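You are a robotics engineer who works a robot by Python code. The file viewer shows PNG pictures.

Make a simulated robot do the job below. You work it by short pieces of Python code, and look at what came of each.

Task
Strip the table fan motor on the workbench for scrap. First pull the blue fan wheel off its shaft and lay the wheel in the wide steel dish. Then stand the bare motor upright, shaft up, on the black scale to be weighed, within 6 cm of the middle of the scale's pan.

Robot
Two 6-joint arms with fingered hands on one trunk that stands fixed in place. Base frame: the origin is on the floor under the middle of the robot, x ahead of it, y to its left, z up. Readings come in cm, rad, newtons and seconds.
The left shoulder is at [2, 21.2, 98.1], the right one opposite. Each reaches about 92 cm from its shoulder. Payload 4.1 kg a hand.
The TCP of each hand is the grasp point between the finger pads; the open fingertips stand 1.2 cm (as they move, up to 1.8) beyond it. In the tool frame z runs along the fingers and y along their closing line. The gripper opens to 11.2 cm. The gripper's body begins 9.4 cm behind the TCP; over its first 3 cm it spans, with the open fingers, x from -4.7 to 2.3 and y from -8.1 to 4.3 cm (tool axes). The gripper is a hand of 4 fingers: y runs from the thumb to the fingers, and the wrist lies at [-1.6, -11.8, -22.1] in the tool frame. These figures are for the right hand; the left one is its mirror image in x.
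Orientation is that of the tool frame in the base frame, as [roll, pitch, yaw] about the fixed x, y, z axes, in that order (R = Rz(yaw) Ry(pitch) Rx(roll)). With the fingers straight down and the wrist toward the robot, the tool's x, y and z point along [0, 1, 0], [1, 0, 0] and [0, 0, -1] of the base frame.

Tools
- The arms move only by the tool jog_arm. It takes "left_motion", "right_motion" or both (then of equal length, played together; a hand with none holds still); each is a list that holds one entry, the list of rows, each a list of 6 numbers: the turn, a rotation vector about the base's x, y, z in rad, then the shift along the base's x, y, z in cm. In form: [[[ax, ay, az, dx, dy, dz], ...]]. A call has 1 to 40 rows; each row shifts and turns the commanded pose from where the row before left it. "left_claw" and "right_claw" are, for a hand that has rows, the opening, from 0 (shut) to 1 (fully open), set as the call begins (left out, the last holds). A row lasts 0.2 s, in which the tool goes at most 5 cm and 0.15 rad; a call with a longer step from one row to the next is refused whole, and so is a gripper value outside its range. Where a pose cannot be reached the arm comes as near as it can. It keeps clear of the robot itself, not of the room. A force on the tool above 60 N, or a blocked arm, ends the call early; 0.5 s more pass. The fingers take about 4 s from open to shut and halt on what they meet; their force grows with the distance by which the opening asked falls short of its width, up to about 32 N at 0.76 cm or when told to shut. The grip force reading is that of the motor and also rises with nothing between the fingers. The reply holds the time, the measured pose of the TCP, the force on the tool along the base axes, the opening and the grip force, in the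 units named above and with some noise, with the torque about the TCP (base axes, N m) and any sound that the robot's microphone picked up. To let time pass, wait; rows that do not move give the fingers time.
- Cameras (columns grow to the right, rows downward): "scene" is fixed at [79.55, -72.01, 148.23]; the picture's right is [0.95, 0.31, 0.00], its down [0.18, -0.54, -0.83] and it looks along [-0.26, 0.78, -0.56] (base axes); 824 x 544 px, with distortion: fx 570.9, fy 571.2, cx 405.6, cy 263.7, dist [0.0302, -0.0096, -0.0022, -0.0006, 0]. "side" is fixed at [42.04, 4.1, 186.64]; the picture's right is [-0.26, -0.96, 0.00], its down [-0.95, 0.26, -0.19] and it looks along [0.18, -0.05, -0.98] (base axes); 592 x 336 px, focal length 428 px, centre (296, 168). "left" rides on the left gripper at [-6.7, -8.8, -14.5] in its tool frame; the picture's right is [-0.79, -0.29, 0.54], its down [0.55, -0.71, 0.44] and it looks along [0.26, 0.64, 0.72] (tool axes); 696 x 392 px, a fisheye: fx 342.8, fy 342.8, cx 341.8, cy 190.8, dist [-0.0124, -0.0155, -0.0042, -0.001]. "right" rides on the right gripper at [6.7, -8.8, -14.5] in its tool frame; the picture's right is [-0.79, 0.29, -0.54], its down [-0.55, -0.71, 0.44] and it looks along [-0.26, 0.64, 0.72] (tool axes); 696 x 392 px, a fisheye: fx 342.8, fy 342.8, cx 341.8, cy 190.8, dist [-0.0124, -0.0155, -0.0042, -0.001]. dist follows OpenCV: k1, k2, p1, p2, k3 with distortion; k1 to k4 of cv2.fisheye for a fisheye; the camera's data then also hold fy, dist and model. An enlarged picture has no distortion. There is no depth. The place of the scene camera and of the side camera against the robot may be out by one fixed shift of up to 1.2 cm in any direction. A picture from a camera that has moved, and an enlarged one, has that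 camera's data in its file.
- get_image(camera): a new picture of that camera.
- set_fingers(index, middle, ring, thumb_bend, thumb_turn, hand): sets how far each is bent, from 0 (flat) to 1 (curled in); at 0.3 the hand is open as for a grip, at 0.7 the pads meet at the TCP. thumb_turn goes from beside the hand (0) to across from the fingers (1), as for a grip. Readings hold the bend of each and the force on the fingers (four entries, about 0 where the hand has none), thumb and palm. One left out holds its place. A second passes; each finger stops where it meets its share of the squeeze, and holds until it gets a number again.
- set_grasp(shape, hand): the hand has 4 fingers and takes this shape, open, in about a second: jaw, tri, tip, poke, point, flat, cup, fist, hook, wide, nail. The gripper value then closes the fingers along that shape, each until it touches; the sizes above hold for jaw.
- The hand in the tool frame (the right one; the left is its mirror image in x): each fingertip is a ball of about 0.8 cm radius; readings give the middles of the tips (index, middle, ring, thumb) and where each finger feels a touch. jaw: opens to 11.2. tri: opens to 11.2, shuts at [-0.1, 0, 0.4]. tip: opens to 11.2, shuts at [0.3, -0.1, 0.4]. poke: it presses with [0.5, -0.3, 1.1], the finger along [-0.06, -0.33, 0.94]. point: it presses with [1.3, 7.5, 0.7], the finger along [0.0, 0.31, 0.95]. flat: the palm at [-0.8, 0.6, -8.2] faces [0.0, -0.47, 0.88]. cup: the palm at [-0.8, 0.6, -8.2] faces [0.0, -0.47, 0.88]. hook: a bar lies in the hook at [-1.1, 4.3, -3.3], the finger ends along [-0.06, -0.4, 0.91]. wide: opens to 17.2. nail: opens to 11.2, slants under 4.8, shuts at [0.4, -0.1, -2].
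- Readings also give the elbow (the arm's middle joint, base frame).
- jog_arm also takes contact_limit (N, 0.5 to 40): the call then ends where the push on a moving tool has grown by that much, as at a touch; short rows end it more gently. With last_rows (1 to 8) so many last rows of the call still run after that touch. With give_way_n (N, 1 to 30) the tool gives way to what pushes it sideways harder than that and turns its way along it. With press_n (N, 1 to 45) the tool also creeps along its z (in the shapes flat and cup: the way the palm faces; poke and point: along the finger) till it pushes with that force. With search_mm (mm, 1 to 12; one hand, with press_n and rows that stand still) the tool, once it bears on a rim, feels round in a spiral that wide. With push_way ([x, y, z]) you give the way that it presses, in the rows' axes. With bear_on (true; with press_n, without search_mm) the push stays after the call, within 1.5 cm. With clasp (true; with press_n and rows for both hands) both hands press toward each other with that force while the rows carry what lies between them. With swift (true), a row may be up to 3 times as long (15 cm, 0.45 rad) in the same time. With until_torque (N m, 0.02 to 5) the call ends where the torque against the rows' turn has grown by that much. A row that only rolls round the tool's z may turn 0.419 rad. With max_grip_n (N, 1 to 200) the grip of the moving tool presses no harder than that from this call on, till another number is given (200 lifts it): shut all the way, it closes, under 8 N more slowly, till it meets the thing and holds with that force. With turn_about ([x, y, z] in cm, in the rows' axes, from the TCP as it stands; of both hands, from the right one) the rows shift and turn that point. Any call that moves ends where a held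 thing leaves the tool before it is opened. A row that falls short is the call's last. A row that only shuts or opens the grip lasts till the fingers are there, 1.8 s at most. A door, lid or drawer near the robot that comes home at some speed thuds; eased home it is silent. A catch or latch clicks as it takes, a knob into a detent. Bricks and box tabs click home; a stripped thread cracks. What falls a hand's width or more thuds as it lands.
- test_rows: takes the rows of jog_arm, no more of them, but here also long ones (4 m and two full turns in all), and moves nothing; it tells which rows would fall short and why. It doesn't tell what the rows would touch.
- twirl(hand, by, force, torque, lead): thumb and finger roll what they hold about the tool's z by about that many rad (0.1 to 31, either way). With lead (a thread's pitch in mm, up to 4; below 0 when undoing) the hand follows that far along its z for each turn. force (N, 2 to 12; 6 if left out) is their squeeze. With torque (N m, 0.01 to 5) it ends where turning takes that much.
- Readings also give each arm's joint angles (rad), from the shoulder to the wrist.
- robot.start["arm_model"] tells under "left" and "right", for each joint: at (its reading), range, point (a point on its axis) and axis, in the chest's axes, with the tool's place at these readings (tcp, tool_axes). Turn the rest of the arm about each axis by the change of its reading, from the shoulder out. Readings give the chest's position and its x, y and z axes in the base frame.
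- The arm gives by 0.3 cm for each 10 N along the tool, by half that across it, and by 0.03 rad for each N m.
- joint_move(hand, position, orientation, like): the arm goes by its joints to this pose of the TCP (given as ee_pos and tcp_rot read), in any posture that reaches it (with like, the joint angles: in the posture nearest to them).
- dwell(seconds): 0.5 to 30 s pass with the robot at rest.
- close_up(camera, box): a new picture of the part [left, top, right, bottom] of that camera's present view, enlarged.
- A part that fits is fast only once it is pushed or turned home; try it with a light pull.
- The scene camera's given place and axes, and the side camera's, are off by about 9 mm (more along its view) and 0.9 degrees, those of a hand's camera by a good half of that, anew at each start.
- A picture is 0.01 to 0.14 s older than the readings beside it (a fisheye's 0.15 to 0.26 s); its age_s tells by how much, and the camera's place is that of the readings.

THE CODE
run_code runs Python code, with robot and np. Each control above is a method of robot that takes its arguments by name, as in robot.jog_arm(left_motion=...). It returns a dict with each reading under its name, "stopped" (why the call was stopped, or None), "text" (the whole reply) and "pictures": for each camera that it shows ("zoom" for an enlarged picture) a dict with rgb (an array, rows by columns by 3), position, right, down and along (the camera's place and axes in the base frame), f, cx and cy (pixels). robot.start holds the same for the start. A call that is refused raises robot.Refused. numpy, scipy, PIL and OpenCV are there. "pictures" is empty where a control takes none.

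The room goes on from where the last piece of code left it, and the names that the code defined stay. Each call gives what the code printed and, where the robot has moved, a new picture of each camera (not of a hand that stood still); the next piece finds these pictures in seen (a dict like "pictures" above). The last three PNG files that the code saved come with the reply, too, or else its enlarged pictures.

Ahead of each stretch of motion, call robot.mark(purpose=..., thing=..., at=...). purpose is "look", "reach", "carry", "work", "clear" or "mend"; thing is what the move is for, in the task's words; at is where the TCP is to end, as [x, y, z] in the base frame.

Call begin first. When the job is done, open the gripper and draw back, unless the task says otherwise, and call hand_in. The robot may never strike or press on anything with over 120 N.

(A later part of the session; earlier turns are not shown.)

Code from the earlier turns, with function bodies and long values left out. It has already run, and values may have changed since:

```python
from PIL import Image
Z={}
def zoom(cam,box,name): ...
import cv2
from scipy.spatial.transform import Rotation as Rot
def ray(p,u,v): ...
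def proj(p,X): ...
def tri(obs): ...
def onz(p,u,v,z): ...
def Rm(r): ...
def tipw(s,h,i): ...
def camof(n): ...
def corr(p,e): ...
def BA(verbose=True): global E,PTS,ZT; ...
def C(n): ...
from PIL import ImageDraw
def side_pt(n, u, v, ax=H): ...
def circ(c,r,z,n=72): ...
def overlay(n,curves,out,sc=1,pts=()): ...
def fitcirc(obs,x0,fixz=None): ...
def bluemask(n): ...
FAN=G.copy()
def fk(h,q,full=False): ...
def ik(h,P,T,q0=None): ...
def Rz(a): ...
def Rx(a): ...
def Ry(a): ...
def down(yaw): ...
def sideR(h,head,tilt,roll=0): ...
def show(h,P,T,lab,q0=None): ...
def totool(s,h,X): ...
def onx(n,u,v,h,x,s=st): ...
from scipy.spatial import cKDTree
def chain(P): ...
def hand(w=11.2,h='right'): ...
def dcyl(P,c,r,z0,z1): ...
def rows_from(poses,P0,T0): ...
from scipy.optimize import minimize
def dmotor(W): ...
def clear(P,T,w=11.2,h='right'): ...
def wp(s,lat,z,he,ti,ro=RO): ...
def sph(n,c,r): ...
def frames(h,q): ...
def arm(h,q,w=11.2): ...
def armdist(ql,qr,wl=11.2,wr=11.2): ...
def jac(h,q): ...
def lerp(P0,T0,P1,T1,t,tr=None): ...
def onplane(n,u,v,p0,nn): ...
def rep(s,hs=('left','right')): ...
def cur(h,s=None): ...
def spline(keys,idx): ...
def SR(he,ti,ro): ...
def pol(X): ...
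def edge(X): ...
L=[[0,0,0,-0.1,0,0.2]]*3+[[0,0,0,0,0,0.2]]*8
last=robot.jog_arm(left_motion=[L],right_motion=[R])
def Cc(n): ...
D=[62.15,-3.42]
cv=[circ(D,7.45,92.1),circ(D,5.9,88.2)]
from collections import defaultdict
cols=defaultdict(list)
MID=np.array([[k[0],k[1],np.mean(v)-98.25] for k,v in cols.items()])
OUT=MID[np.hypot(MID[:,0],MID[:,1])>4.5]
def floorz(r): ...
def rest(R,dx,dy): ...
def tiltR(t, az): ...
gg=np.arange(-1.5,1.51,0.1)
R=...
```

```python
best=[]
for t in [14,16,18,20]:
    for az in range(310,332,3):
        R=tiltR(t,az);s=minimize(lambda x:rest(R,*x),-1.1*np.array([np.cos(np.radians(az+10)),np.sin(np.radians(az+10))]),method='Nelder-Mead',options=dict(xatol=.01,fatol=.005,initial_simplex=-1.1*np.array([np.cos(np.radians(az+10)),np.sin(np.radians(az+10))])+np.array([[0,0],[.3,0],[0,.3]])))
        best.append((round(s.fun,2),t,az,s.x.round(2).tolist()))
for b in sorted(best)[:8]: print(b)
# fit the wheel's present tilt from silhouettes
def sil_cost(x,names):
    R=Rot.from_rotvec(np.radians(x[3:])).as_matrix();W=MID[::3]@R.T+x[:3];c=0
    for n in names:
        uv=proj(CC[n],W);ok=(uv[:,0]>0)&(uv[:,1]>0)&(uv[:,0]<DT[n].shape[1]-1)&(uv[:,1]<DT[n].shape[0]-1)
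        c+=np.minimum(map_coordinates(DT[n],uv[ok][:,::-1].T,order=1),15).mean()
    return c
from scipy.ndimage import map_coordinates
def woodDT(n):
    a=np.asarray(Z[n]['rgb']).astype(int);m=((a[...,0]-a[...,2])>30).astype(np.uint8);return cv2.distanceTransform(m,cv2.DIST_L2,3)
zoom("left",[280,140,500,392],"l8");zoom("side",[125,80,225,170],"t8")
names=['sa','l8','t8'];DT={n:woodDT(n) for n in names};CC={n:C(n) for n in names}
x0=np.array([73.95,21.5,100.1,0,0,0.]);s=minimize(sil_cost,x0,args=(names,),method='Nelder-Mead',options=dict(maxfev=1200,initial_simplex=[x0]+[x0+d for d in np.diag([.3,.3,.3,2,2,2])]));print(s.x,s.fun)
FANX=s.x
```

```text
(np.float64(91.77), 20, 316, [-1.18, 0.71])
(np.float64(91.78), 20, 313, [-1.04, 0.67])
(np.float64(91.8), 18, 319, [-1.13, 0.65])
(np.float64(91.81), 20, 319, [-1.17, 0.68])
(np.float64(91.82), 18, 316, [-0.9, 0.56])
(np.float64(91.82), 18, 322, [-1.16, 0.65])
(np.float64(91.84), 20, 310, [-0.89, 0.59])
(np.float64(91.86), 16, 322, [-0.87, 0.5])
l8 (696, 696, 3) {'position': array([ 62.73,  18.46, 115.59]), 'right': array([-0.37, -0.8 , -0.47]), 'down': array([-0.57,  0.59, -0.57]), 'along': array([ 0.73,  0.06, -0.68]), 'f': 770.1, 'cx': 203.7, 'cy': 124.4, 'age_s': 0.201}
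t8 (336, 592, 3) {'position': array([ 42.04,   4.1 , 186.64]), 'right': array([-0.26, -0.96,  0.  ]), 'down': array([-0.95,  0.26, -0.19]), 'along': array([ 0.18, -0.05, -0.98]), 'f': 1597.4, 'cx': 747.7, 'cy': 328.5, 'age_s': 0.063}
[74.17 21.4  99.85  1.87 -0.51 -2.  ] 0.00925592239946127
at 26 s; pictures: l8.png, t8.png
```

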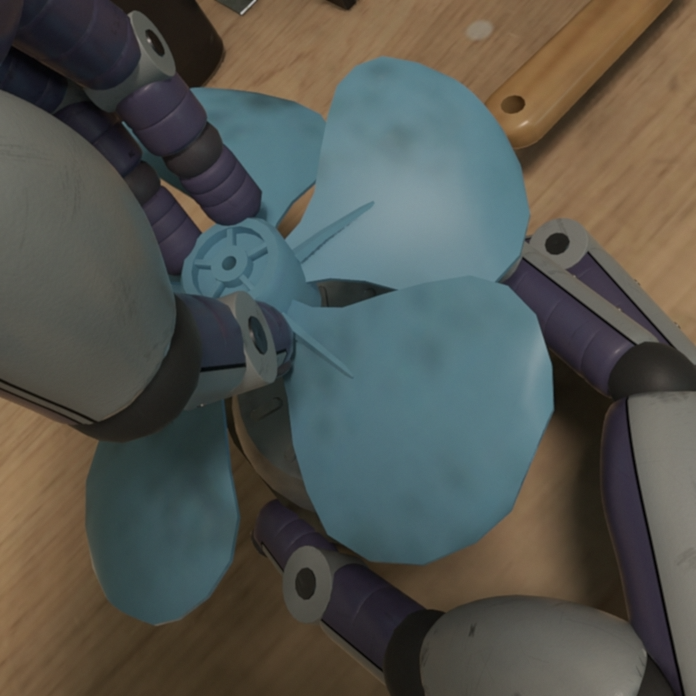

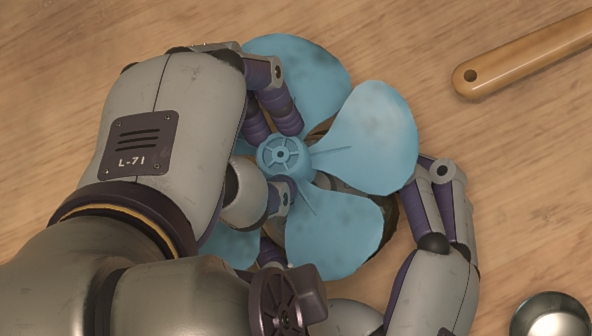

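```python
PL0,TL0=cur('left');PR0,TR0=cur('right')
Rf=Rot.from_rotvec(np.radians([1.7,-0.3,-1.2])).as_matrix();Pf=np.array([74.03,21.47,100.0])
fT=TL0.T@Rf;fP=TL0.T@(Pf-PL0);print(fP)
DISH=np.array([62.07,-3.43]);YW=-15
Rft=Rz(YW)@tiltR(17,319);Pft=np.array([DISH[0],DISH[1],91.85])+Rz(YW)@[-1.0,0.57,0]
TLd=Rft@fT.T;PLd=Pft-TLd@fP;print(PLd,TLd)
mP=TR0.T@(np.array([74.2,21.55,87.91])-PR0)
TRs=Rz(-20)@TR0;SC=np.array([70.6,-26.2,89.8]);PRs=SC-TRs@mP;print(mP,PRs)
def mid(t): return lerp(PL0,TL0,PLd,TLd,t)[1]
pl=spline([(PL0,TL0),(PL0+[0,0,2.5],TL0),(PL0+[-1.8,0.3,8],TL0),([68.5,18,110],mid(.2)),([63.5,6,105],mid(.65)),(PLd+[0,0.3,7],mid(.97)),(PLd+[0,0,4.5],TLd)],[0,3,8,14,21,27,30])
pr=spline([(PR0,TR0),(PR0+[0,0,0.2],TR0),(PR0+[-.3,-.3,5.5],TR0),([73,12,99.2],Rz(-3)@TR0),([71.5,-10,99.2],Rz(-12)@TR0),(PRs+[0,1.5,4.5],Rz(-19)@TR0),(PRs+[0,0,3.3],TRs)],[0,2,9,14,21,27,30])
ql=last['left_joint angles'];qr=last['right_joint angles']
for a,b in zip(pl,pr):
    ql,e1=ik('left',*a,ql);qr,e2=ik('right',*b,qr)
    W=MID[::5]@(a[1]@fT).T+a[0]+a[1]@fP;A=arm('right',qr,7.2);m=b[0]+b[1]@mP
    df=(np.linalg.norm(W[:,None]-A[None,:,:3],axis=2)-A[:,3]).min();ds=dcyl(W,m,.5,m[2],m[2]+11).min()
    print(a[0],b[0],clear(*b,7.2)[1:4],'e %.2f %.2f'%(e1,e2),'det %.2f %.2f'%(np.linalg.det(jac('left',ql)),np.linalg.det(jac('right',qr))),armdist(ql,qr,2,7)[0],'fan-arm %.1f fan-shaft %.1f'%(df,ds))
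print(ql,qr)
RL=rows_from(pl[1:],*pl[0]);RR=rows_from(pr[1:],*pr[0])
print(robot.test_rows(left_motion=[RL],right_motion=[RR])['text'])
```

```text
[0.07 0.23 1.5 ]
[61.21 -2.7  93.37] [[ 0.38  0.92 -0.13]
 [ 0.92 -0.37  0.07]
 [ 0.01 -0.15 -0.99]]
[-3.91 -0.23  1.29] [ 70.44 -26.12  93.92]
[ 73.67  21.64 101.47] [74.02 21.57 92.03] [1.83 0.23 9.21] e 0.00 0.00 det -0.84 -0.96 5.9 fan-arm 2.2 fan-shaft 1.4
[ 73.67  21.64 102.24] [74.02 21.57 92.09] [1.83 0.29 9.21] e 0.00 0.00 det -0.82 -0.96 6.6 fan-arm 2.8 fan-shaft 2.0
[ 73.67  21.64 103.07] [74.02 21.57 92.23] [1.83 0.43 9.21] e 0.00 0.00 det -0.80 -0.96 7.2 fan-arm 3.5 fan-shaft 2.5
[ 73.67  21.64 103.97] [74.01 21.56 92.58] [1.82 0.79 9.2 ] e 0.00 0.00 det -0.75 -0.97 7.6 fan-arm 4.0 fan-shaft 3.0
[ 73.55  21.67 105.12] [73.99 21.55 93.25] [1.79 1.46 9.18] e 0.00 0.00 det -0.69 -0.98 8.0 fan-arm 4.5 fan-shaft 3.4
[ 73.25  21.75 106.5 ] [73.95 21.52 94.13] [1.89 2.34 9.2 ] e 0.00 0.00 det -0.62 -0.99 8.2 fan-arm 4.9 fan-shaft 3.8
[ 72.82  21.83 107.86] [73.9  21.47 95.11] [2.24 3.32 9.3 ] e 0.00 0.00 det -0.55 -1.01 8.4 fan-arm 5.2 fan-shaft 4.1
[ 72.34  21.91 108.94] [73.85 21.42 96.08] [2.76 4.28 9.47] e 0.00 0.00 det -0.52 -1.03 8.3 fan-arm 5.2 fan-shaft 4.0
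[ 71.87  21.94 109.47] [73.79 21.35 96.92] [3.32 5.13 9.66] e 0.00 0.00 det -0.57 -1.04 7.9 fan-arm 4.8 fan-shaft 3.7
[ 71.4   21.78 109.63] [73.72 21.27 97.53] [3.74 5.73 9.81] e 0.00 0.00 det -0.66 -1.06 7.3 fan-arm 4.3 fan-shaft 3.2
[ 70.89  21.34 109.76] [73.63 20.62 97.99] [3.85 6.2  9.44] e 0.00 0.00 det -0.72 -1.14 6.9 fan-arm 3.8 fan-shaft 2.9
[ 70.33  20.67 109.86] [73.5  19.05 98.44] [3.84 6.65 8.39] e 0.00 0.00 det -0.78 -1.28 6.6 fan-arm 3.7 fan-shaft 2.1
[ 69.74  19.86 109.94] [73.34 16.88 98.83] [4.11 7.03 7.05] e 0.00 0.00 det -0.83 -1.43 6.6 fan-arm 3.8 fan-shaft 1.2
[ 69.12  18.94 109.98] [73.17 14.42 99.1 ] [4.37 7.3  5.86] e 0.00 0.00 det -0.87 -1.55 7.0 fan-arm 3.2 fan-shaft 0.9
[ 68.5  18.  110. ] [73.  12.  99.2] [4.47 7.4  5.06] e 0.00 0.00 det -0.92 -1.64 7.1 fan-arm 2.8 fan-shaft 1.3
[ 67.82  16.83 109.81] [72.82  9.43 99.2 ] [4.75 7.4  4.47] e 0.00 0.00 det -0.97 -1.70 7.0 fan-arm 2.4 fan-shaft 2.6
[ 67.07  15.29 109.31] [72.61  6.41 99.2 ] [5.86 7.4  4.12] e 0.00 0.00 det -1.03 -1.75 6.9 fan-arm 2.3 fan-shaft 4.0
[ 66.28  13.49 108.58] [72.38  3.1  99.2 ] [7.14 7.4  3.96] e 0.00 0.00 det -1.08 -1.77 7.0 fan-arm 2.4 fan-shaft 5.1
[ 65.49  11.54 107.7 ] [72.15 -0.35 99.2 ] [8.74 7.4  4.01] e 0.00 0.00 det -1.12 -1.78 7.2 fan-arm 3.0 fan-shaft 6.5
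[ 64.74   9.56 106.75] [71.93 -3.78 99.2 ] [10.73  7.4   4.51] e 0.00 0.00 det -1.15 -1.77 7.5 fan-arm 3.9 fan-shaft 8.0
[ 64.06   7.68 105.82] [71.7  -7.05 99.2 ] [12.88  7.4   4.92] e 0.00 0.00 det -1.17 -1.75 7.9 fan-arm 4.7 fan-shaft 9.4
[ 63.5   6.  105. ] [ 71.5 -10.   99.2] [14.96  7.4   5.08] e 0.00 0.00 det -1.19 -1.72 7.4 fan-arm 5.0 fan-shaft 10.8
[ 62.99   4.33 104.25] [ 71.29 -12.88  99.17] [17.05  7.37  5.56] e 0.00 0.00 det -1.20 -1.70 7.0 fan-arm 5.2 fan-shaft 12.0
[ 62.47   2.53 103.5 ] [ 71.05 -15.88  99.09] [19.19  7.29  6.25] e 0.00 0.00 det -1.22 -1.67 6.6 fan-arm 5.3 fan-shaft 13.2
[ 61.99   0.78 102.73] [ 70.82 -18.78  98.97] [21.21  7.17  7.28] e 0.00 0.00 det -1.23 -1.65 6.3 fan-arm 5.6 fan-shaft 14.4
[ 61.58  -0.75 101.96] [ 70.63 -21.36  98.81] [22.93  7.01  8.45] e 0.00 0.00 det -1.24 -1.63 6.0 fan-arm 6.0 fan-shaft 15.5
[ 61.31  -1.87 101.17] [ 70.49 -23.38  98.62] [24.2   6.83  9.48] e 0.00 0.00 det -1.24 -1.61 5.8 fan-arm 6.4 fan-shaft 16.4
[ 61.21  -2.4  100.37] [ 70.44 -24.62  98.42] [24.89  6.62 10.08] e 0.00 0.00 det -1.24 -1.61 5.7 fan-arm 6.9 fan-shaft 17.1
[61.21 -2.55 99.55] [ 70.44 -25.35  98.13] [25.22  6.33 10.31] e 0.00 0.00 det -1.24 -1.61 5.6 fan-arm 7.4 fan-shaft 17.6
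[61.21 -2.66 98.72] [ 70.44 -25.9   97.7 ] [25.41  5.91 10.38] e 0.00 0.00 det -1.23 -1.61 5.5 fan-arm 7.7 fan-shaft 18.0
[61.21 -2.7  97.87] [ 70.44 -26.12  97.22] [25.38  5.42 10.24] e 0.00 0.00 det -1.22 -1.62 5.3 fan-arm 7.9 fan-shaft 18.2
[-0.56  0.83  0.    1.22 -0.51  0.83  0.39] [-0.19  0.77  0.    1.71  0.84 -1.09  0.55]
every row is in reach
left fingertips at the last pose, as now bent (base frame): [[62.8, -4.2, 97.0], [63.3, -2.3, 97.1], [60.8, 0.3, 104.4], [59.9, -2.1, 97.6]]
right fingertips at the last pose, as now bent (base frame): [[71.8, -30.3, 98.1], [71.2, -30.9, 96.2], [70.1, -30.5, 94.2], [69.9, -21.7, 96.6]]
at 26 s; pictures: scene, side
```

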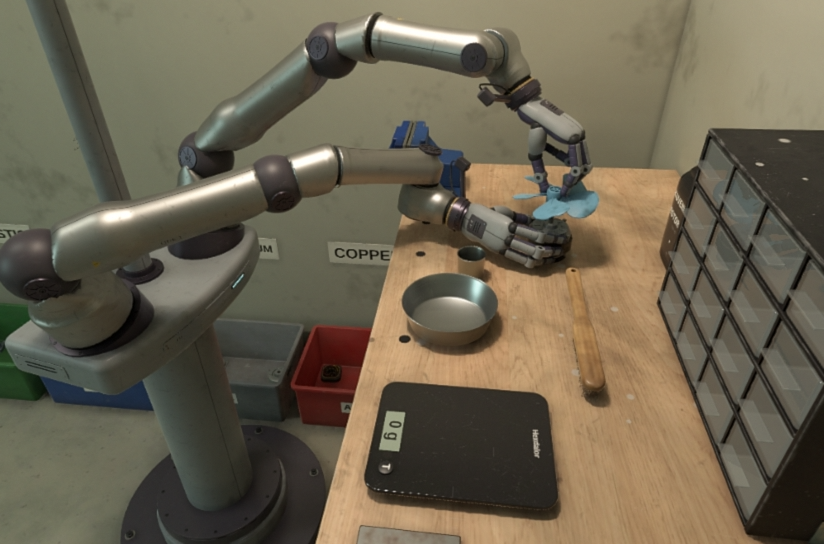

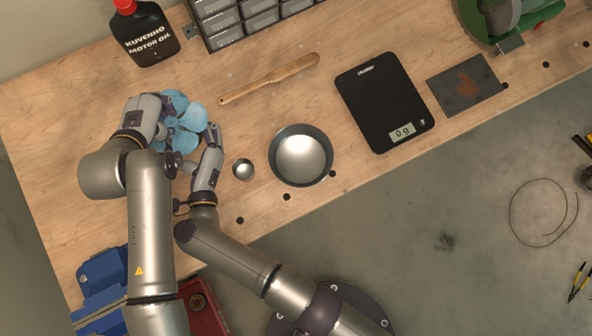

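```python
pl=spline([(PL0,TL0),(PL0+[0,0,2.5],TL0),(PL0+[-2,0.3,8],TL0),(PL0+[-3.6,0.4,10],TL0)],[0,3,8,10])
pr=spline([(PR0,TR0),(PR0+[0,0,0.2],TR0),(PR0+[-.4,-.5,6.0],TR0)],[0,2,10])
robot.mark(purpose="carry",thing="blue fan wheel to the wide steel dish (left hand); bare motor toward the scale (right hand)",at=PLd.tolist())
last=robot.jog_arm(left_motion=[rows_from(pl[1:],*pl[0])],right_motion=[rows_from(pr[1:],*pr[0])]);rep(last)
zoom("right",[180,130,420,370],"r9");zoom("scene",[470,110,630,280],"sb")
```

```text
t 28.7 stopped None
  left ee_pos [70.15, 22.02, 111.26]
  left tcp_rot [3.039, 0.119, 1.404]
  left force [-0.5, 0.1, -1.0]
  left torque [-0.02, 0.04, -0.03]
  left grip_width 1.61
  left finger_force 22.3
  left bend [0.6, 0.62, 1.0, 0.68, 1.0]
  left finger forces [10.4, 12.4, 0.0, 0.1, 24.3, 0.0]
  left fingertips [[-0.72, 2.27, 0.36], [1.14, 1.86, 0.34], [2.74, -2.43, -6.46], [0.07, -1.44, 0.42]]
  left joint angles [-0.197, 0.738, 0.0, 0.682, -0.222, 1.033, -0.01]
  right ee_pos [73.52, 20.93, 97.65]
  right tcp_rot [2.876, -1.273, 0.768]
  right force [-0.4, 0.2, -7.9]
  right torque [0.0, -0.01, 0.01]
  right grip_width 6.93
  right finger_force 31.8
  right bend [0.44, 0.42, 0.47, 0.49, 1.0]
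  right finger forces [16.3, 10.6, 4.7, 0.0, 29.9, 0.0]
  right fingertips [[1.0, 4.27, 0.52], [-1.08, 4.68, 0.45], [-3.23, 4.06, -0.02], [0.0, -4.54, 0.32]]
  right joint angles [-0.735, 1.405, 0.0, 0.586, 1.407, -0.96, -0.148]
['left_touch: [[-0.65, 1.82, 0.64], [0.73, 1.58, 0.42], -, [0.12, -0.86, 0.56]]', 'right_touch: [[0.62, 3.83, 0.46], [-1.03, 4.2, 0.6], [-2.96, 3.58, -0.06], [-0.06, -4.03, -0.07]]', "left joints allow a turn about the tool's z of: [0.175, -0.873]", "right joints allow a turn about the tool's z of: [0.698, -3.84]"]
r9 (696, 696, 3) {'position': array([ 58.36,  23.51, 107.48]), 'right': array([-0.48, -0.65, -0.58]), 'down': array([-0.09,  0.7 , -0.71]), 'along': array([ 0.87, -0.29, -0.4 ]), 'f': 831.7, 'cx': 481.0, 'cy': 162.6, 'age_s': 0.231}
sb (543, 824, 3) {'position': array([ 79.55, -72.01, 148.23]), 'right': array([0.95, 0.31, 0.  ]), 'down': array([ 0.18, -0.54, -0.83]), 'along': array([-0.26,  0.78, -0.56]), 'f': 1829.7, 'cx': -49.3, 'cy': 490.3, 'age_s': 0.065}
at 29 s; pictures: scene, right, left, side, r9.png, sb.png
```

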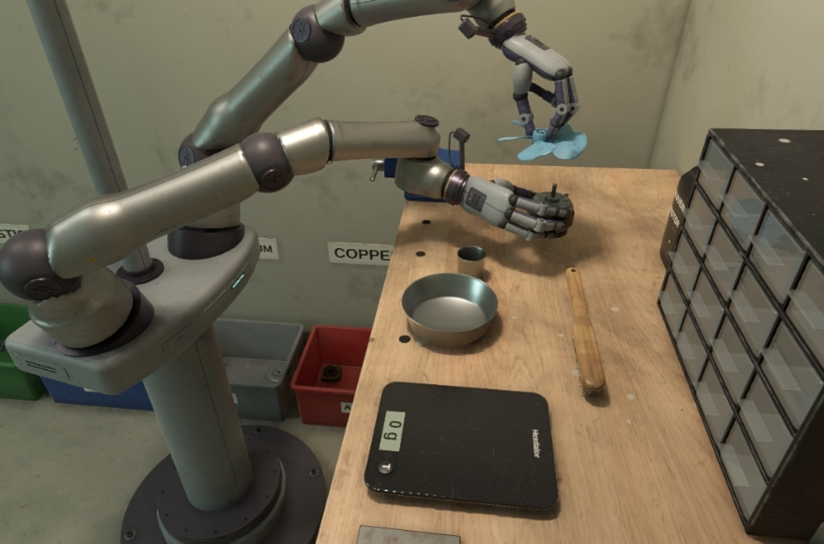

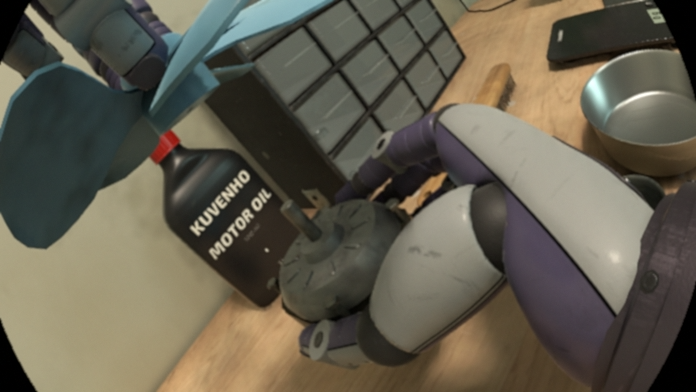

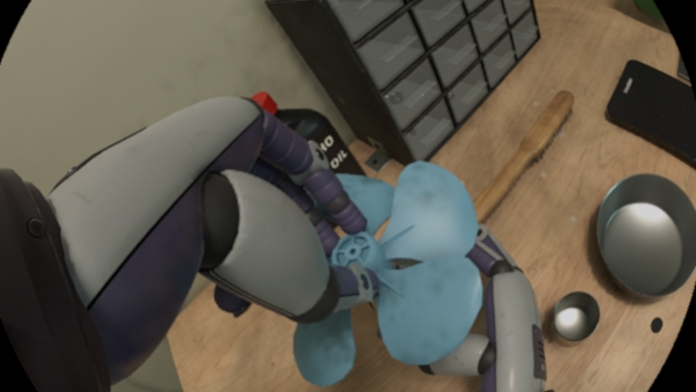

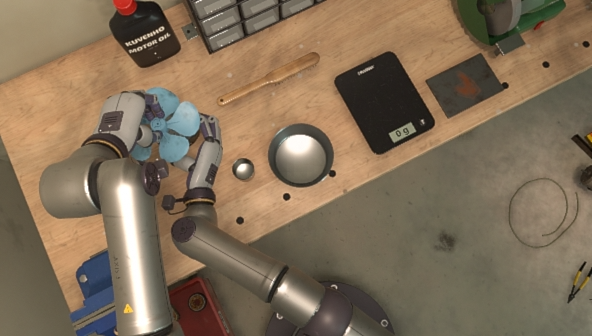

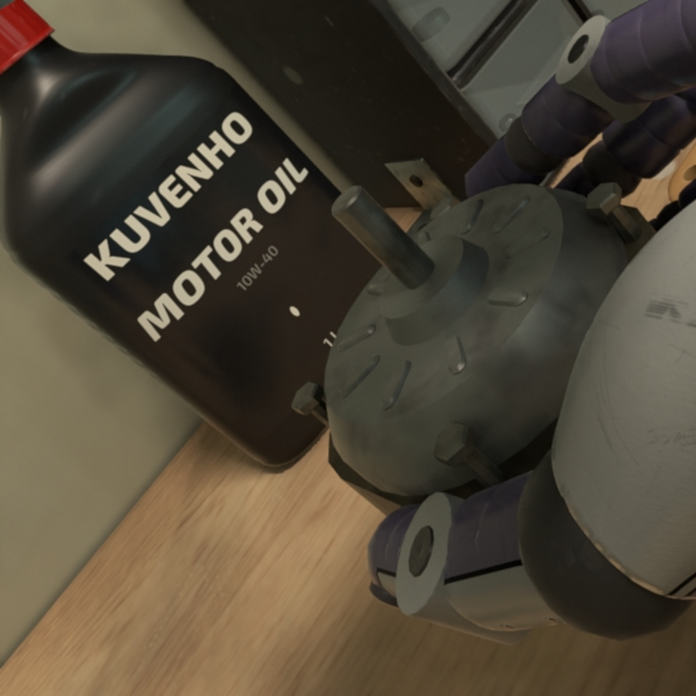

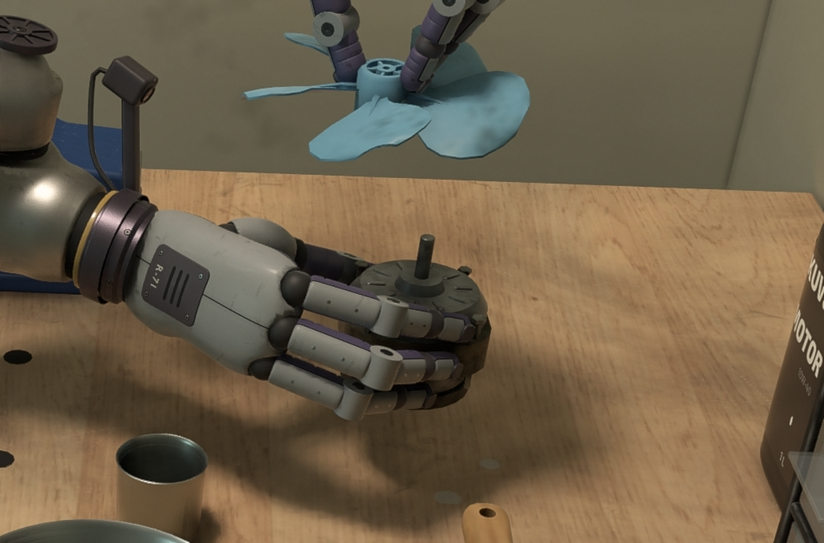

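```python
PL1,TL1=cur('left');PR1,TR1=cur('right')
pl=spline([(PL1,TL1),([69.5,19.5,111.3],mid(.12)),([66.5,11,108.5],mid(.5)),(PLd+[0.8,2.5,8.5],mid(.92)),(PLd+[0,0,4.5],TLd)],[0,5,11,18,23])
pr=spline([(PR1,TR1),([72.8,11.5,98.2],Rz(-4)@TR1),([71.6,-7,98.3],Rz(-12)@TR1),(PRs+[0.1,2.5,4.0],Rz(-19)@TR1),(PRs+[0,0,3.0],Rz(-20)@TR1)],[0,5,11,18,23])
ql=last['left_joint angles'];qr=last['right_joint angles'];M=[]
for a,b in zip(pl,pr):
    ql,e1=ik('left',*a,ql);qr,e2=ik('right',*b,qr)
    W=MID[::5]@(a[1]@fT).T+a[0]+a[1]@fP;A=arm('right',qr,7.2);m=b[0]+b[1]@mP
    M.append([*clear(*b,7.2)[1:4],armdist(ql,qr,2,7)[0],(np.linalg.norm(W[:,None]-A[None,:,:3],axis=2)-A[:,3]).min(),dcyl(W,m,.5,m[2],m[2]+10).min()])
print(np.min(M,0));assert np.min(M)>2.5
robot.mark(purpose="carry",thing="blue fan wheel to the wide steel dish (left hand); bare motor toward the scale (right hand)",at=PLd.tolist())
last=robot.jog_arm(left_motion=[rows_from(pl[1:],*pl[0])],right_motion=[rows_from(pr[1:],*pr[0])]);rep(last)
zoom("left",[270,130,530,392],"l9");zoom("scene",[385,235,515,355],"sc");zoom("side",[255,110,350,200],"t9")
```

```text
[3.29 5.11 2.99 5.3  4.06 4.47]
t 33.8 stopped None
  left ee_pos [60.87, -2.73, 97.98]
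  left tcp_rot [-2.994, -0.017, 1.188]
  left force [0.4, 0.3, -0.9]
  left torque [0.01, 0.0, -0.02]
  left grip_width 1.76
  left finger_force 22.5
  left bend [0.6, 0.62, 1.0, 0.67, 1.0]
  left finger forces [10.9, 12.1, 0.1, 0.1, 24.8, 0.1]
  left fingertips [[-0.72, 2.27, 0.36], [1.14, 1.86, 0.34], [2.74, -2.43, -6.46], [0.07, -1.44, 0.42]]
  left joint angles [-0.567, 0.826, 0.0, 1.23, -0.517, 0.829, 0.398]
  right ee_pos [70.45, -26.02, 96.9]
  right tcp_rot [2.883, -1.272, 0.412]
  right force [0.7, 0.0, -8.6]
  right torque [0.04, 0.03, -0.01]
  right grip_width 6.74
  right finger_force 32.2
  right bend [0.45, 0.42, 0.47, 0.49, 0.99]
  right finger forces [14.4, 10.8, 3.7, 0.0, 27.9, 0.0]
  right fingertips [[0.99, 4.23, 0.49], [-1.05, 4.62, 0.44], [-3.23, 3.99, 0.15], [0.11, -4.44, 0.26]]
  right joint angles [-0.185, 0.773, 0.0, 1.705, 0.85, -1.087, 0.548]
['left_touch: [[-0.66, 1.77, 0.61], [0.62, 1.56, 0.4], -, [0.08, -0.99, 0.49]]', 'right_touch: [[0.69, 3.82, 0.55], [-0.98, 4.11, 0.6], [-3.04, 3.48, 0.04], [-0.09, -4.06, 0.0]]', "left joints allow a turn about the tool's z of: [0.873, -1.222]", "right joints allow a turn about the tool's z of: [1.571, -4.189]"]
l9 (696, 696, 3) {'position': array([ 52.4 ,  -6.75, 113.44]), 'right': array([-0.63, -0.59, -0.51]), 'down': array([-0.5 ,  0.81, -0.32]), 'along': array([ 0.59,  0.05, -0.8 ]), 'f': 710.4, 'cx': 175.8, 'cy': 143.0, 'age_s': 0.221}
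sc (543, 824, 3) {'position': array([ 79.55, -72.01, 148.23]), 'right': array([0.95, 0.31, 0.  ]), 'down': array([ 0.18, -0.54, -0.83]), 'along': array([-0.26,  0.78, -0.56]), 'f': 2583.8, 'cx': 211.1, 'cy': 129.6, 'age_s': 0.1}
t9 (336, 592, 3) {'position': array([ 42.04,   4.1 , 186.64]), 'right': array([-0.26, -0.96,  0.  ]), 'down': array([-0.95,  0.26, -0.19]), 'along': array([ 0.18, -0.05, -0.98]), 'f': 1597.4, 'cx': 271.7, 'cy': 216.5, 'age_s': 0.116}
at 34 s; pictures: scene, right, left, side, l9.png, sc.png, t9.png
```

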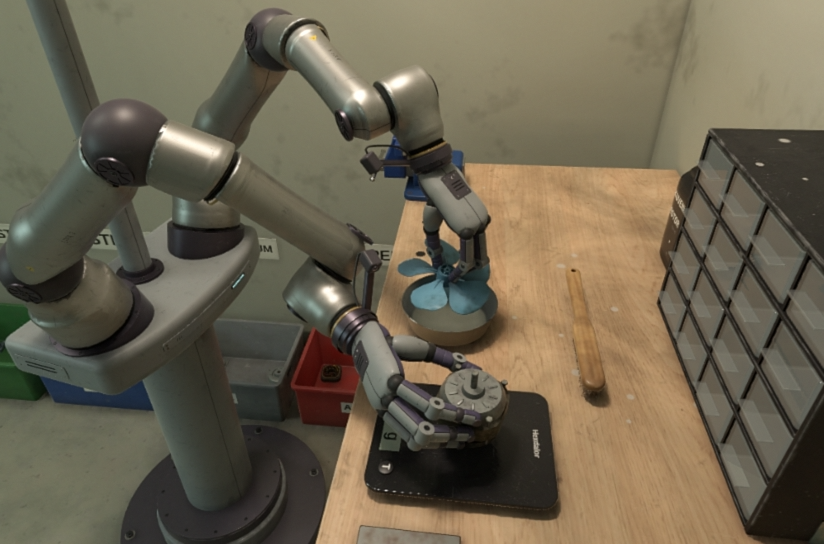

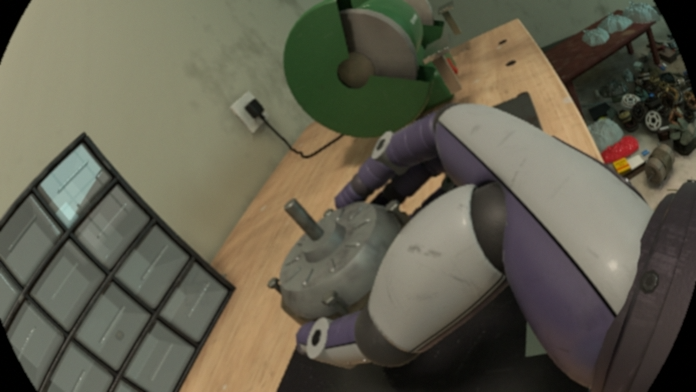

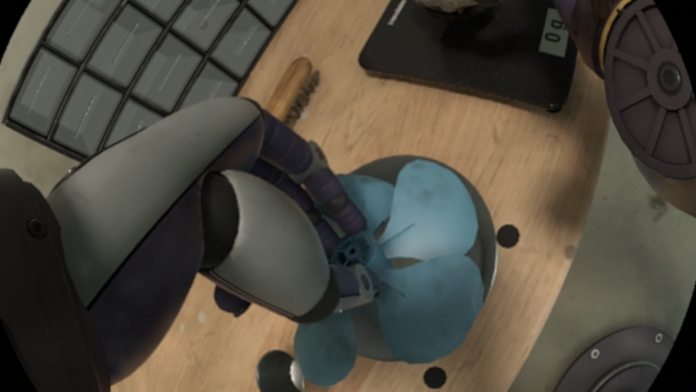

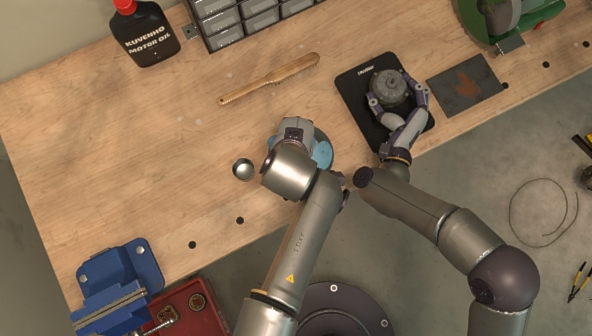

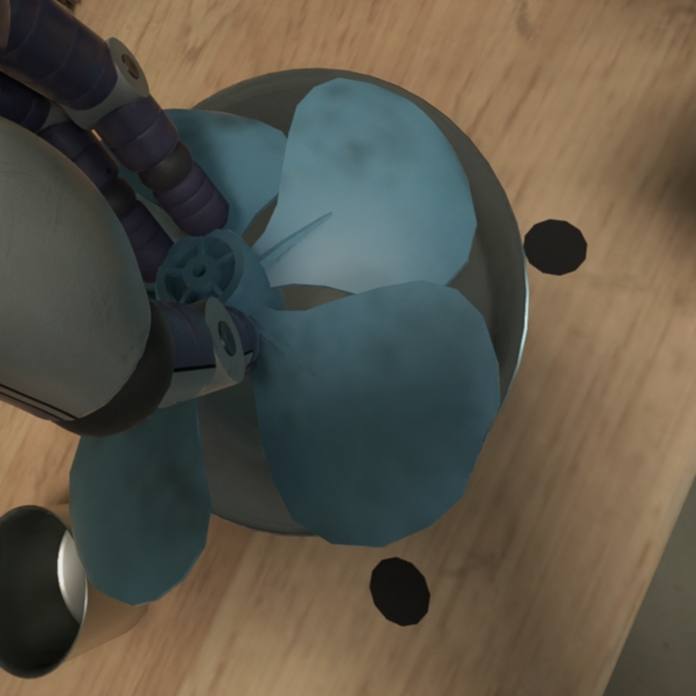

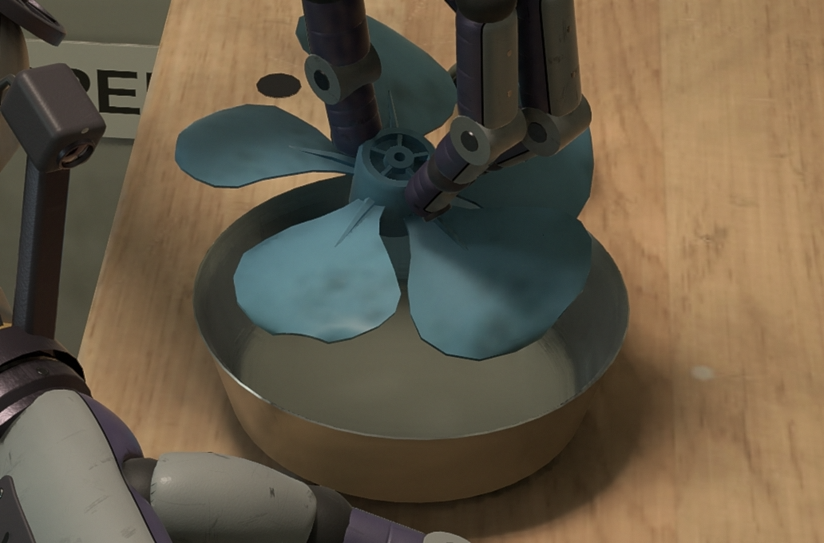

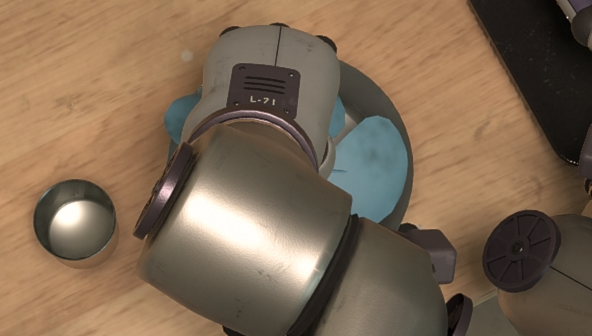

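```python
P,T=cur('left');Rn=T@fT;Pn=P+T@fP
hubtop,e=tri([(C('sc'),398,157),(C('l9'),199,270)]);print('hubtop',hubtop,e,'pred',Pn+Rn@[0,0,1.31])
ED={'sc':[(175,155),(190,125),(250,103),(300,115),(230,188),(190,179),(234,285),(255,325),(330,342),(385,322),(400,290),(245,248),(410,310),(440,352),(485,360),(545,330),(590,265),(593,160),(297,30),(455,100),(420,45)],
    'l9':[(335,78),(400,88),(450,145),(476,225),(300,105),(440,281),(490,330),(500,395),(460,505),(380,546),(305,530),(265,450),(135,604),(190,575),(210,500),(70,480),(85,565),(280,132),(200,110)],
    't9':[(375,116),(400,135),(407,165),(395,205),(166,118),(178,99)]}
Pq=MID[np.hypot(MID[:,0],MID[:,1])>2.5];kt=cKDTree(Pq[:,:2]);cnt=np.array([len(x) for x in kt.query_ball_point(Pq[:,:2],.11)]);EDG=Pq[(cnt<5)&(np.hypot(Pq[:,0],Pq[:,1])>2.7)]
def fres(x):
    W=EDG@(Rot.from_rotvec(np.radians(x[3:])).as_matrix()@Rn).T+Pn+x[:3];r=[]
    for n,pp in ED.items():
        for o,d in RAYS[n]:
            w=W-o;r.append(np.sqrt(((w-np.outer(w@d,d))**2).sum(1).min()))
    return np.array(r)
RAYS={n:[ray(C(n),*p) for p in pp] for n,pp in ED.items()}
s=minimize(lambda x:(fres(x)**2).sum(),np.zeros(6),method='Nelder-Mead',options=dict(maxfev=1500,initial_simplex=[np.zeros(6)]+list(np.diag([.3,.3,.3,2,2,2]))));print(s.x,np.sqrt((fres(s.x)**2).mean()))
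Rn2=Rot.from_rotvec(np.radians(s.x[3:])).as_matrix()@Rn;Pn2=Pn+s.x[:3];print(Pn2,Rn2[:,2],np.degrees(np.arccos(Rn2[2,2])))
dd,e=fitcirc([('sc',[(193.5,297),(629.5,305),(420,439),(270,404),(570,394),(260,205)]),('l9',[(310,67),(450,120),(529,290),(280,534),(210,97)]),('t9',[(413.5,165),(375,80)])],[62,-3,92,7.5]);print(dd,e)
b=sorted((round(rest(Rn2,a,c),2),round(a,2),round(c,2)) for a in gg for c in gg);print(np.array(b[:10]));print('now off',Pn2[:2]-dd[:2])
```

```text
hubtop [61.37 -3.1  97.6 ] [array([0.02, 0.01, 0.01]), array([-0.02, -0.01, -0.01])] pred [61.13 -2.97 97.71]
[ 0.18 -0.26  0.09  1.67 -0.64  0.  ] 0.17270235861283656
[61.1  -2.91 96.55] [ 0.15 -0.27  0.95] 18.226624116601922
[61.98 -3.54 92.22  7.48] [-0.09  0.11  0.02 -0.01 -0.15 -0.1   0.08  0.09  0.18  0.05 -0.04 -0.14  0.  ]
[[91.88 -0.7   0.8 ]
 [91.89 -0.8   0.8 ]
 [91.89 -0.8   0.9 ]
 [91.9  -0.9   0.9 ]
 [91.9  -0.9   1.  ]
 [91.9  -0.6   0.7 ]
 [91.92 -0.7   0.7 ]
 [91.93 -0.5   0.6 ]
 [91.95 -1.1   1.1 ]
 [91.95 -1.1   1.2 ]]
now off [-0.88  0.63]
at 34 s; pictures: none, as the robot has not moved
```

```python
robot.mark(purpose="carry",thing="blue fan wheel into the wide steel dish",at=(P+[0.1,0.25,-4.6]).tolist())
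L=[[0,0,0,0.02,0.05,-0.5]]*5+[[0,0,0,0,0,-0.5]]*3+[[0,0,0,0,0,-0.2]]*8
last=robot.jog_arm(left_motion=[L],contact_limit=2.5);rep(last)
zoom("left",[270,130,530,392],"l9");zoom("scene",[385,235,515,355],"sc");zoom("side",[255,110,350,200],"t9")
```

```text
t 36.0 stopped stopped in row 9 (left hand): the force on the tool changed by as much as was asked; the commanded pose now lies on the row's line, as far along as the tool got
  left ee_pos [61.19, -2.48, 94.52]
  left tcp_rot [-2.994, -0.017, 1.188]
  left force [-0.4, 0.2, 1.1]
  left torque [-0.02, -0.04, 0.0]
  left grip_width 1.75
  left finger_force 25.7
  left bend [0.61, 0.63, 1.0, 0.67, 1.0]
  left finger forces [11.9, 13.5, 0.0, 0.0, 25.6, 0.1]
  left fingertips [[-0.77, 2.05, 0.42], [1.11, 1.82, 0.34], [2.74, -2.43, -6.46], [0.05, -1.48, 0.35]]
  left joint angles [-0.541, 0.84, 0.0, 1.318, -0.565, 0.728, 0.449]
  right ee_pos [70.44, -26.0, 96.91]
  right tcp_rot [2.883, -1.272, 0.41]
  right force [-0.2, 0.8, -8.2]
  right torque [-0.01, 0.07, 0.0]
  right grip_width 6.74
  right finger_force 32.3
  right bend [0.45, 0.42, 0.47, 0.49, 0.99]
  right finger forces [13.3, 11.2, 4.2, 0.1, 27.6, 0.0]
  right fingertips [[0.99, 4.23, 0.49], [-1.05, 4.62, 0.44], [-3.15, 4.0, -0.01], [-0.02, -4.38, 0.29]]
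  right joint angles [-0.185, 0.773, 0.0, 1.703, 0.852, -1.087, 0.546]
['left_touch: [[-0.63, 1.78, 0.47], [0.64, 1.48, 0.37], -, [0.03, -0.96, 0.49]]', 'right_touch: [[0.68, 3.8, 0.46], [-1.06, 4.24, 0.57], [-3.12, 3.53, 0.01], [-0.01, -3.99, 0.0]]', "left joints allow a turn about the tool's z of: [0.873, -0.873]", "stopped in row 9 (left hand): the force on the tool changed by as much as was asked; the commanded pose now lies on the row's line, as far along as the tool got"]
l9 (696, 696, 3) {'position': array([ 52.56,  -6.5 , 110.14]), 'right': array([-0.63, -0.59, -0.5 ]), 'down': array([-0.5 ,  0.81, -0.32]), 'along': array([ 0.59,  0.05, -0.8 ]), 'f': 710.4, 'cx': 175.8, 'cy': 143.0, 'age_s': 0.218}
sc (543, 824, 3) {'position': array([ 79.55, -72.01, 148.23]), 'right': array([0.95, 0.31, 0.  ]), 'down': array([ 0.18, -0.54, -0.83]), 'along': array([-0.26,  0.78, -0.56]), 'f': 2583.8, 'cx': 211.1, 'cy': 129.6, 'age_s': 0.064}
t9 (336, 592, 3) {'position': array([ 42.04,   4.1 , 186.64]), 'right': array([-0.26, -0.96,  0.  ]), 'down': array([-0.95,  0.26, -0.19]), 'along': array([ 0.18, -0.05, -0.98]), 'f': 1597.4, 'cx': 271.7, 'cy': 216.5, 'age_s': 0.08}
at 36 s; pictures: scene, left, side, l9.png, sc.png, t9.png
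```

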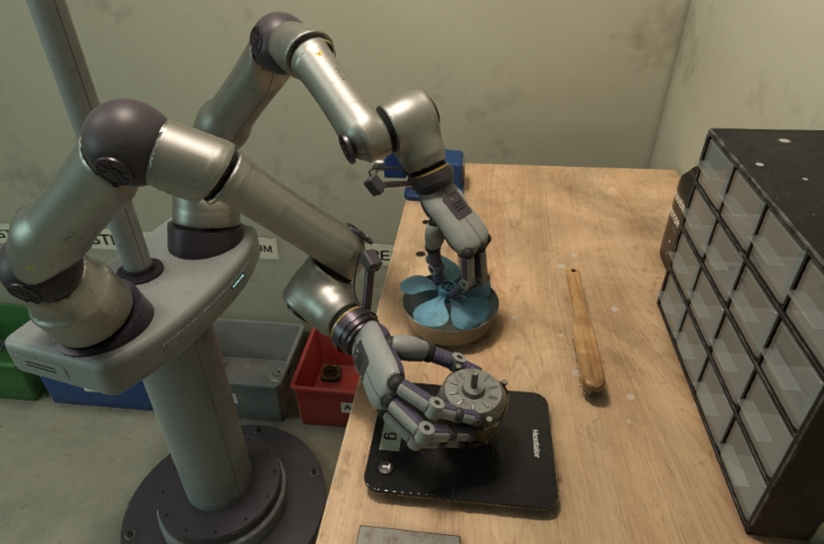

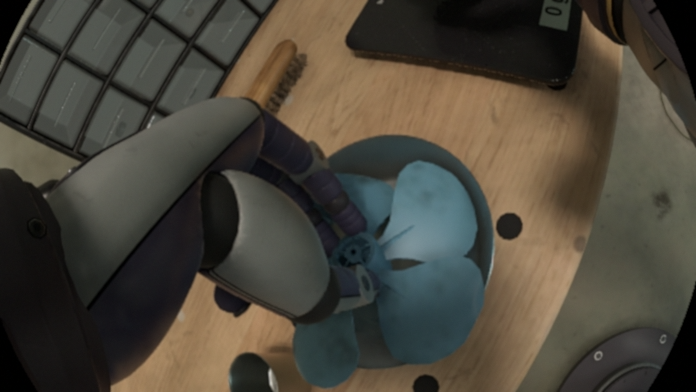

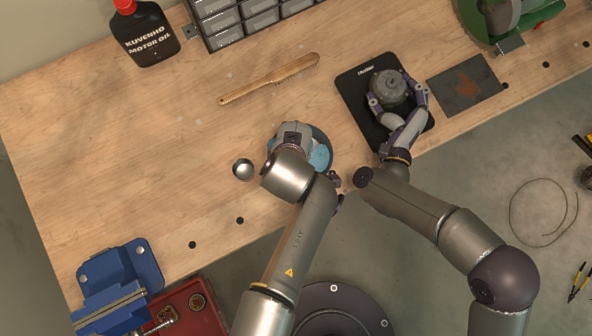

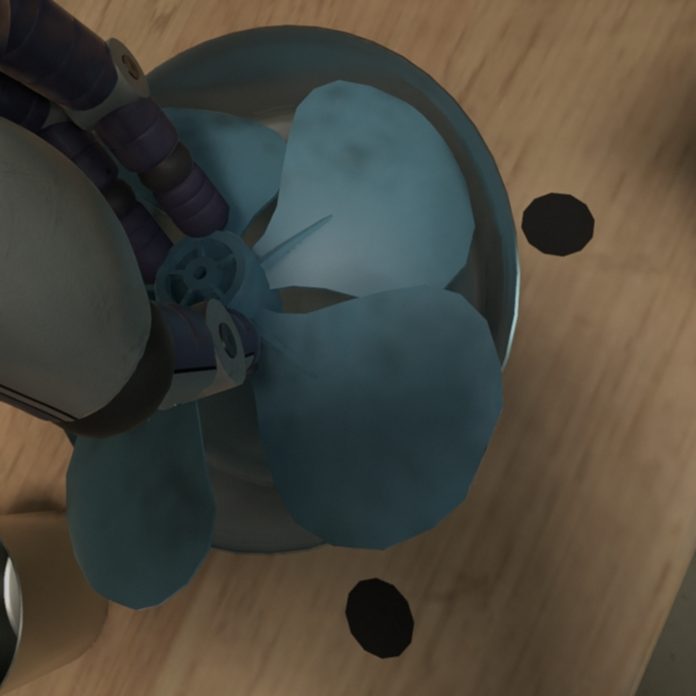

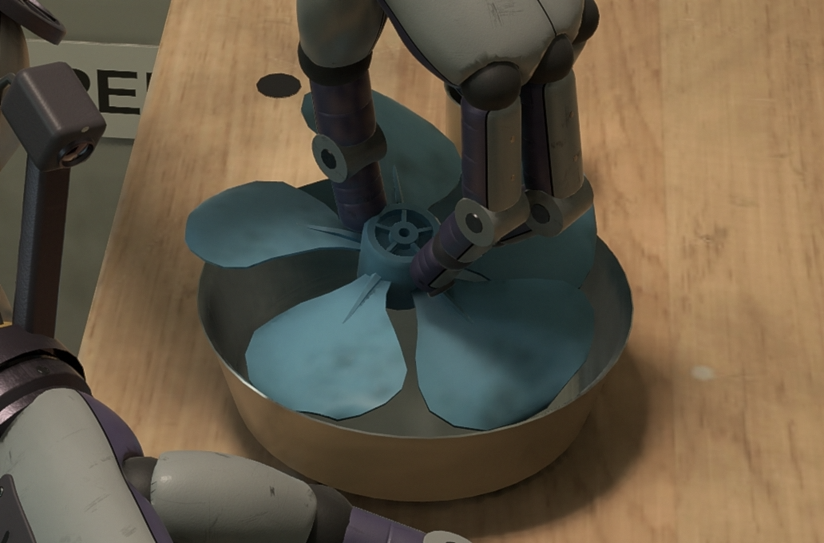

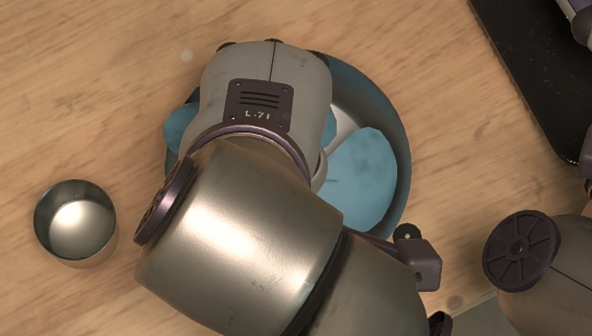

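```python
stI=last
P2,T2=cur('left');Rn=Rn2.copy();Pn=Pn2+P2-P
ED={'sc':[(186,232),(200,205),(265,181),(310,192),(240,268),(205,258),(246,360),(262,395),(335,419),(390,400),(407,370),(255,328),(417,380),(440,418),(490,430),(550,400),(592,330),(596,230),(301,108),(458,170),(420,112)],
    'l9':[(338,80),(400,92),(450,150),(474,225),(300,108),(440,286),(490,335),(503,395),(465,505),(380,549),(310,532),(268,450),(137,608),(195,578),(215,505),(67,490),(82,568),(280,132),(200,109)],
    't9':[(370,127),(392,148),(398,180),(385,215),(163,125),(180,104)]}
RAYS={n:[ray(C(n),*p) for p in pp] for n,pp in ED.items()}
s=minimize(lambda x:(fres(x)**2).sum(),np.zeros(6),method='Nelder-Mead',options=dict(maxfev=1500,initial_simplex=[np.zeros(6)]+list(np.diag([.3,.3,.3,2,2,2]))));print(s.x,fres(s.x))
Rn3=Rot.from_rotvec(np.radians(s.x[3:])).as_matrix()@Rn;Pn3=Pn+s.x[:3];print(Pn3,Rn3[:,2])
dd,e=fitcirc([('sc',[(198,295),(633,303),(420,437),(270,400),(570,394),(310,184)]),('l9',[(290,25),(450,95),(519,290),(270,553),(170,58)]),('t9',[(411,165),(372,78)])],[62,-3,92,7.5]);print(dd,e)
W=OUT@Rn3.T+Pn3;gap=W[:,2]-floorz(np.hypot(W[:,0]-dd[0],W[:,1]-dd[1]));an=(np.degrees(np.arctan2(OUT[:,1],OUT[:,0]))-16)%360
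pts=[]
for k in range(5):
    m=np.where(an//72==k)[0];i=m[gap[m].argmin()];print(k,gap[i].round(2),W[i],np.hypot(*OUT[i,:2]).round(1),(an[i]%72+16).round());pts.append(W[i])
def dots(n,W,out,sc,cv=(),pts=()):
    overlay(n,cv,out,sc,pts);im=Image.open(out);d=ImageDraw.Draw(im)
    for u_,v_ in (proj(C(n),W)+.5)*sc: d.point((u_,v_),fill='yellow')
    im.save(out)
dots('sc',EDG@Rn3.T+Pn3,'o1.png',1.5,[circ(dd,dd[3],dd[2])],pts);dots('l9',EDG@Rn3.T+Pn3,'o2.png',1.2,[circ(dd,dd[3],dd[2])],pts)
```

```text
[-0.12  0.02  0.14  0.24 -1.84 -0.24] [0.07 0.03 0.06 0.19 0.05 0.12 0.04 0.03 0.07 0.24 0.16 0.15 0.1  0.08 0.2  0.36 0.24 0.28 0.09 0.1  0.19 0.06 0.28 0.26 0.23 0.08 0.06 0.17 0.19 0.53 0.25
 0.14 0.14 0.28 0.31 0.11 0.09 0.16 0.15 0.02 0.13 0.04 0.03 0.02 0.36 0.37]
[61.29 -2.65 93.23] [ 0.12 -0.28  0.95]
[62.06 -3.41 92.21  7.49] [-0.14  0.12  0.01 -0.04 -0.16 -0.12  0.03  0.13  0.2   0.08 -0.02 -0.15  0.05]
0 1.76 [67.22  1.37 92.95] 7.1 47.0
1 1.77 [61.16  3.89 93.89] 6.5 33.0
2 1.16 [54.99 -1.32 93.28] 6.3 40.0
3 1.36 [58.32 -8.77 91.05] 7.1 45.0
4 2.05 [64.69 -7.25 90.15] 6.4 31.0
at 36 s; pictures: o1.png, o2.png
```

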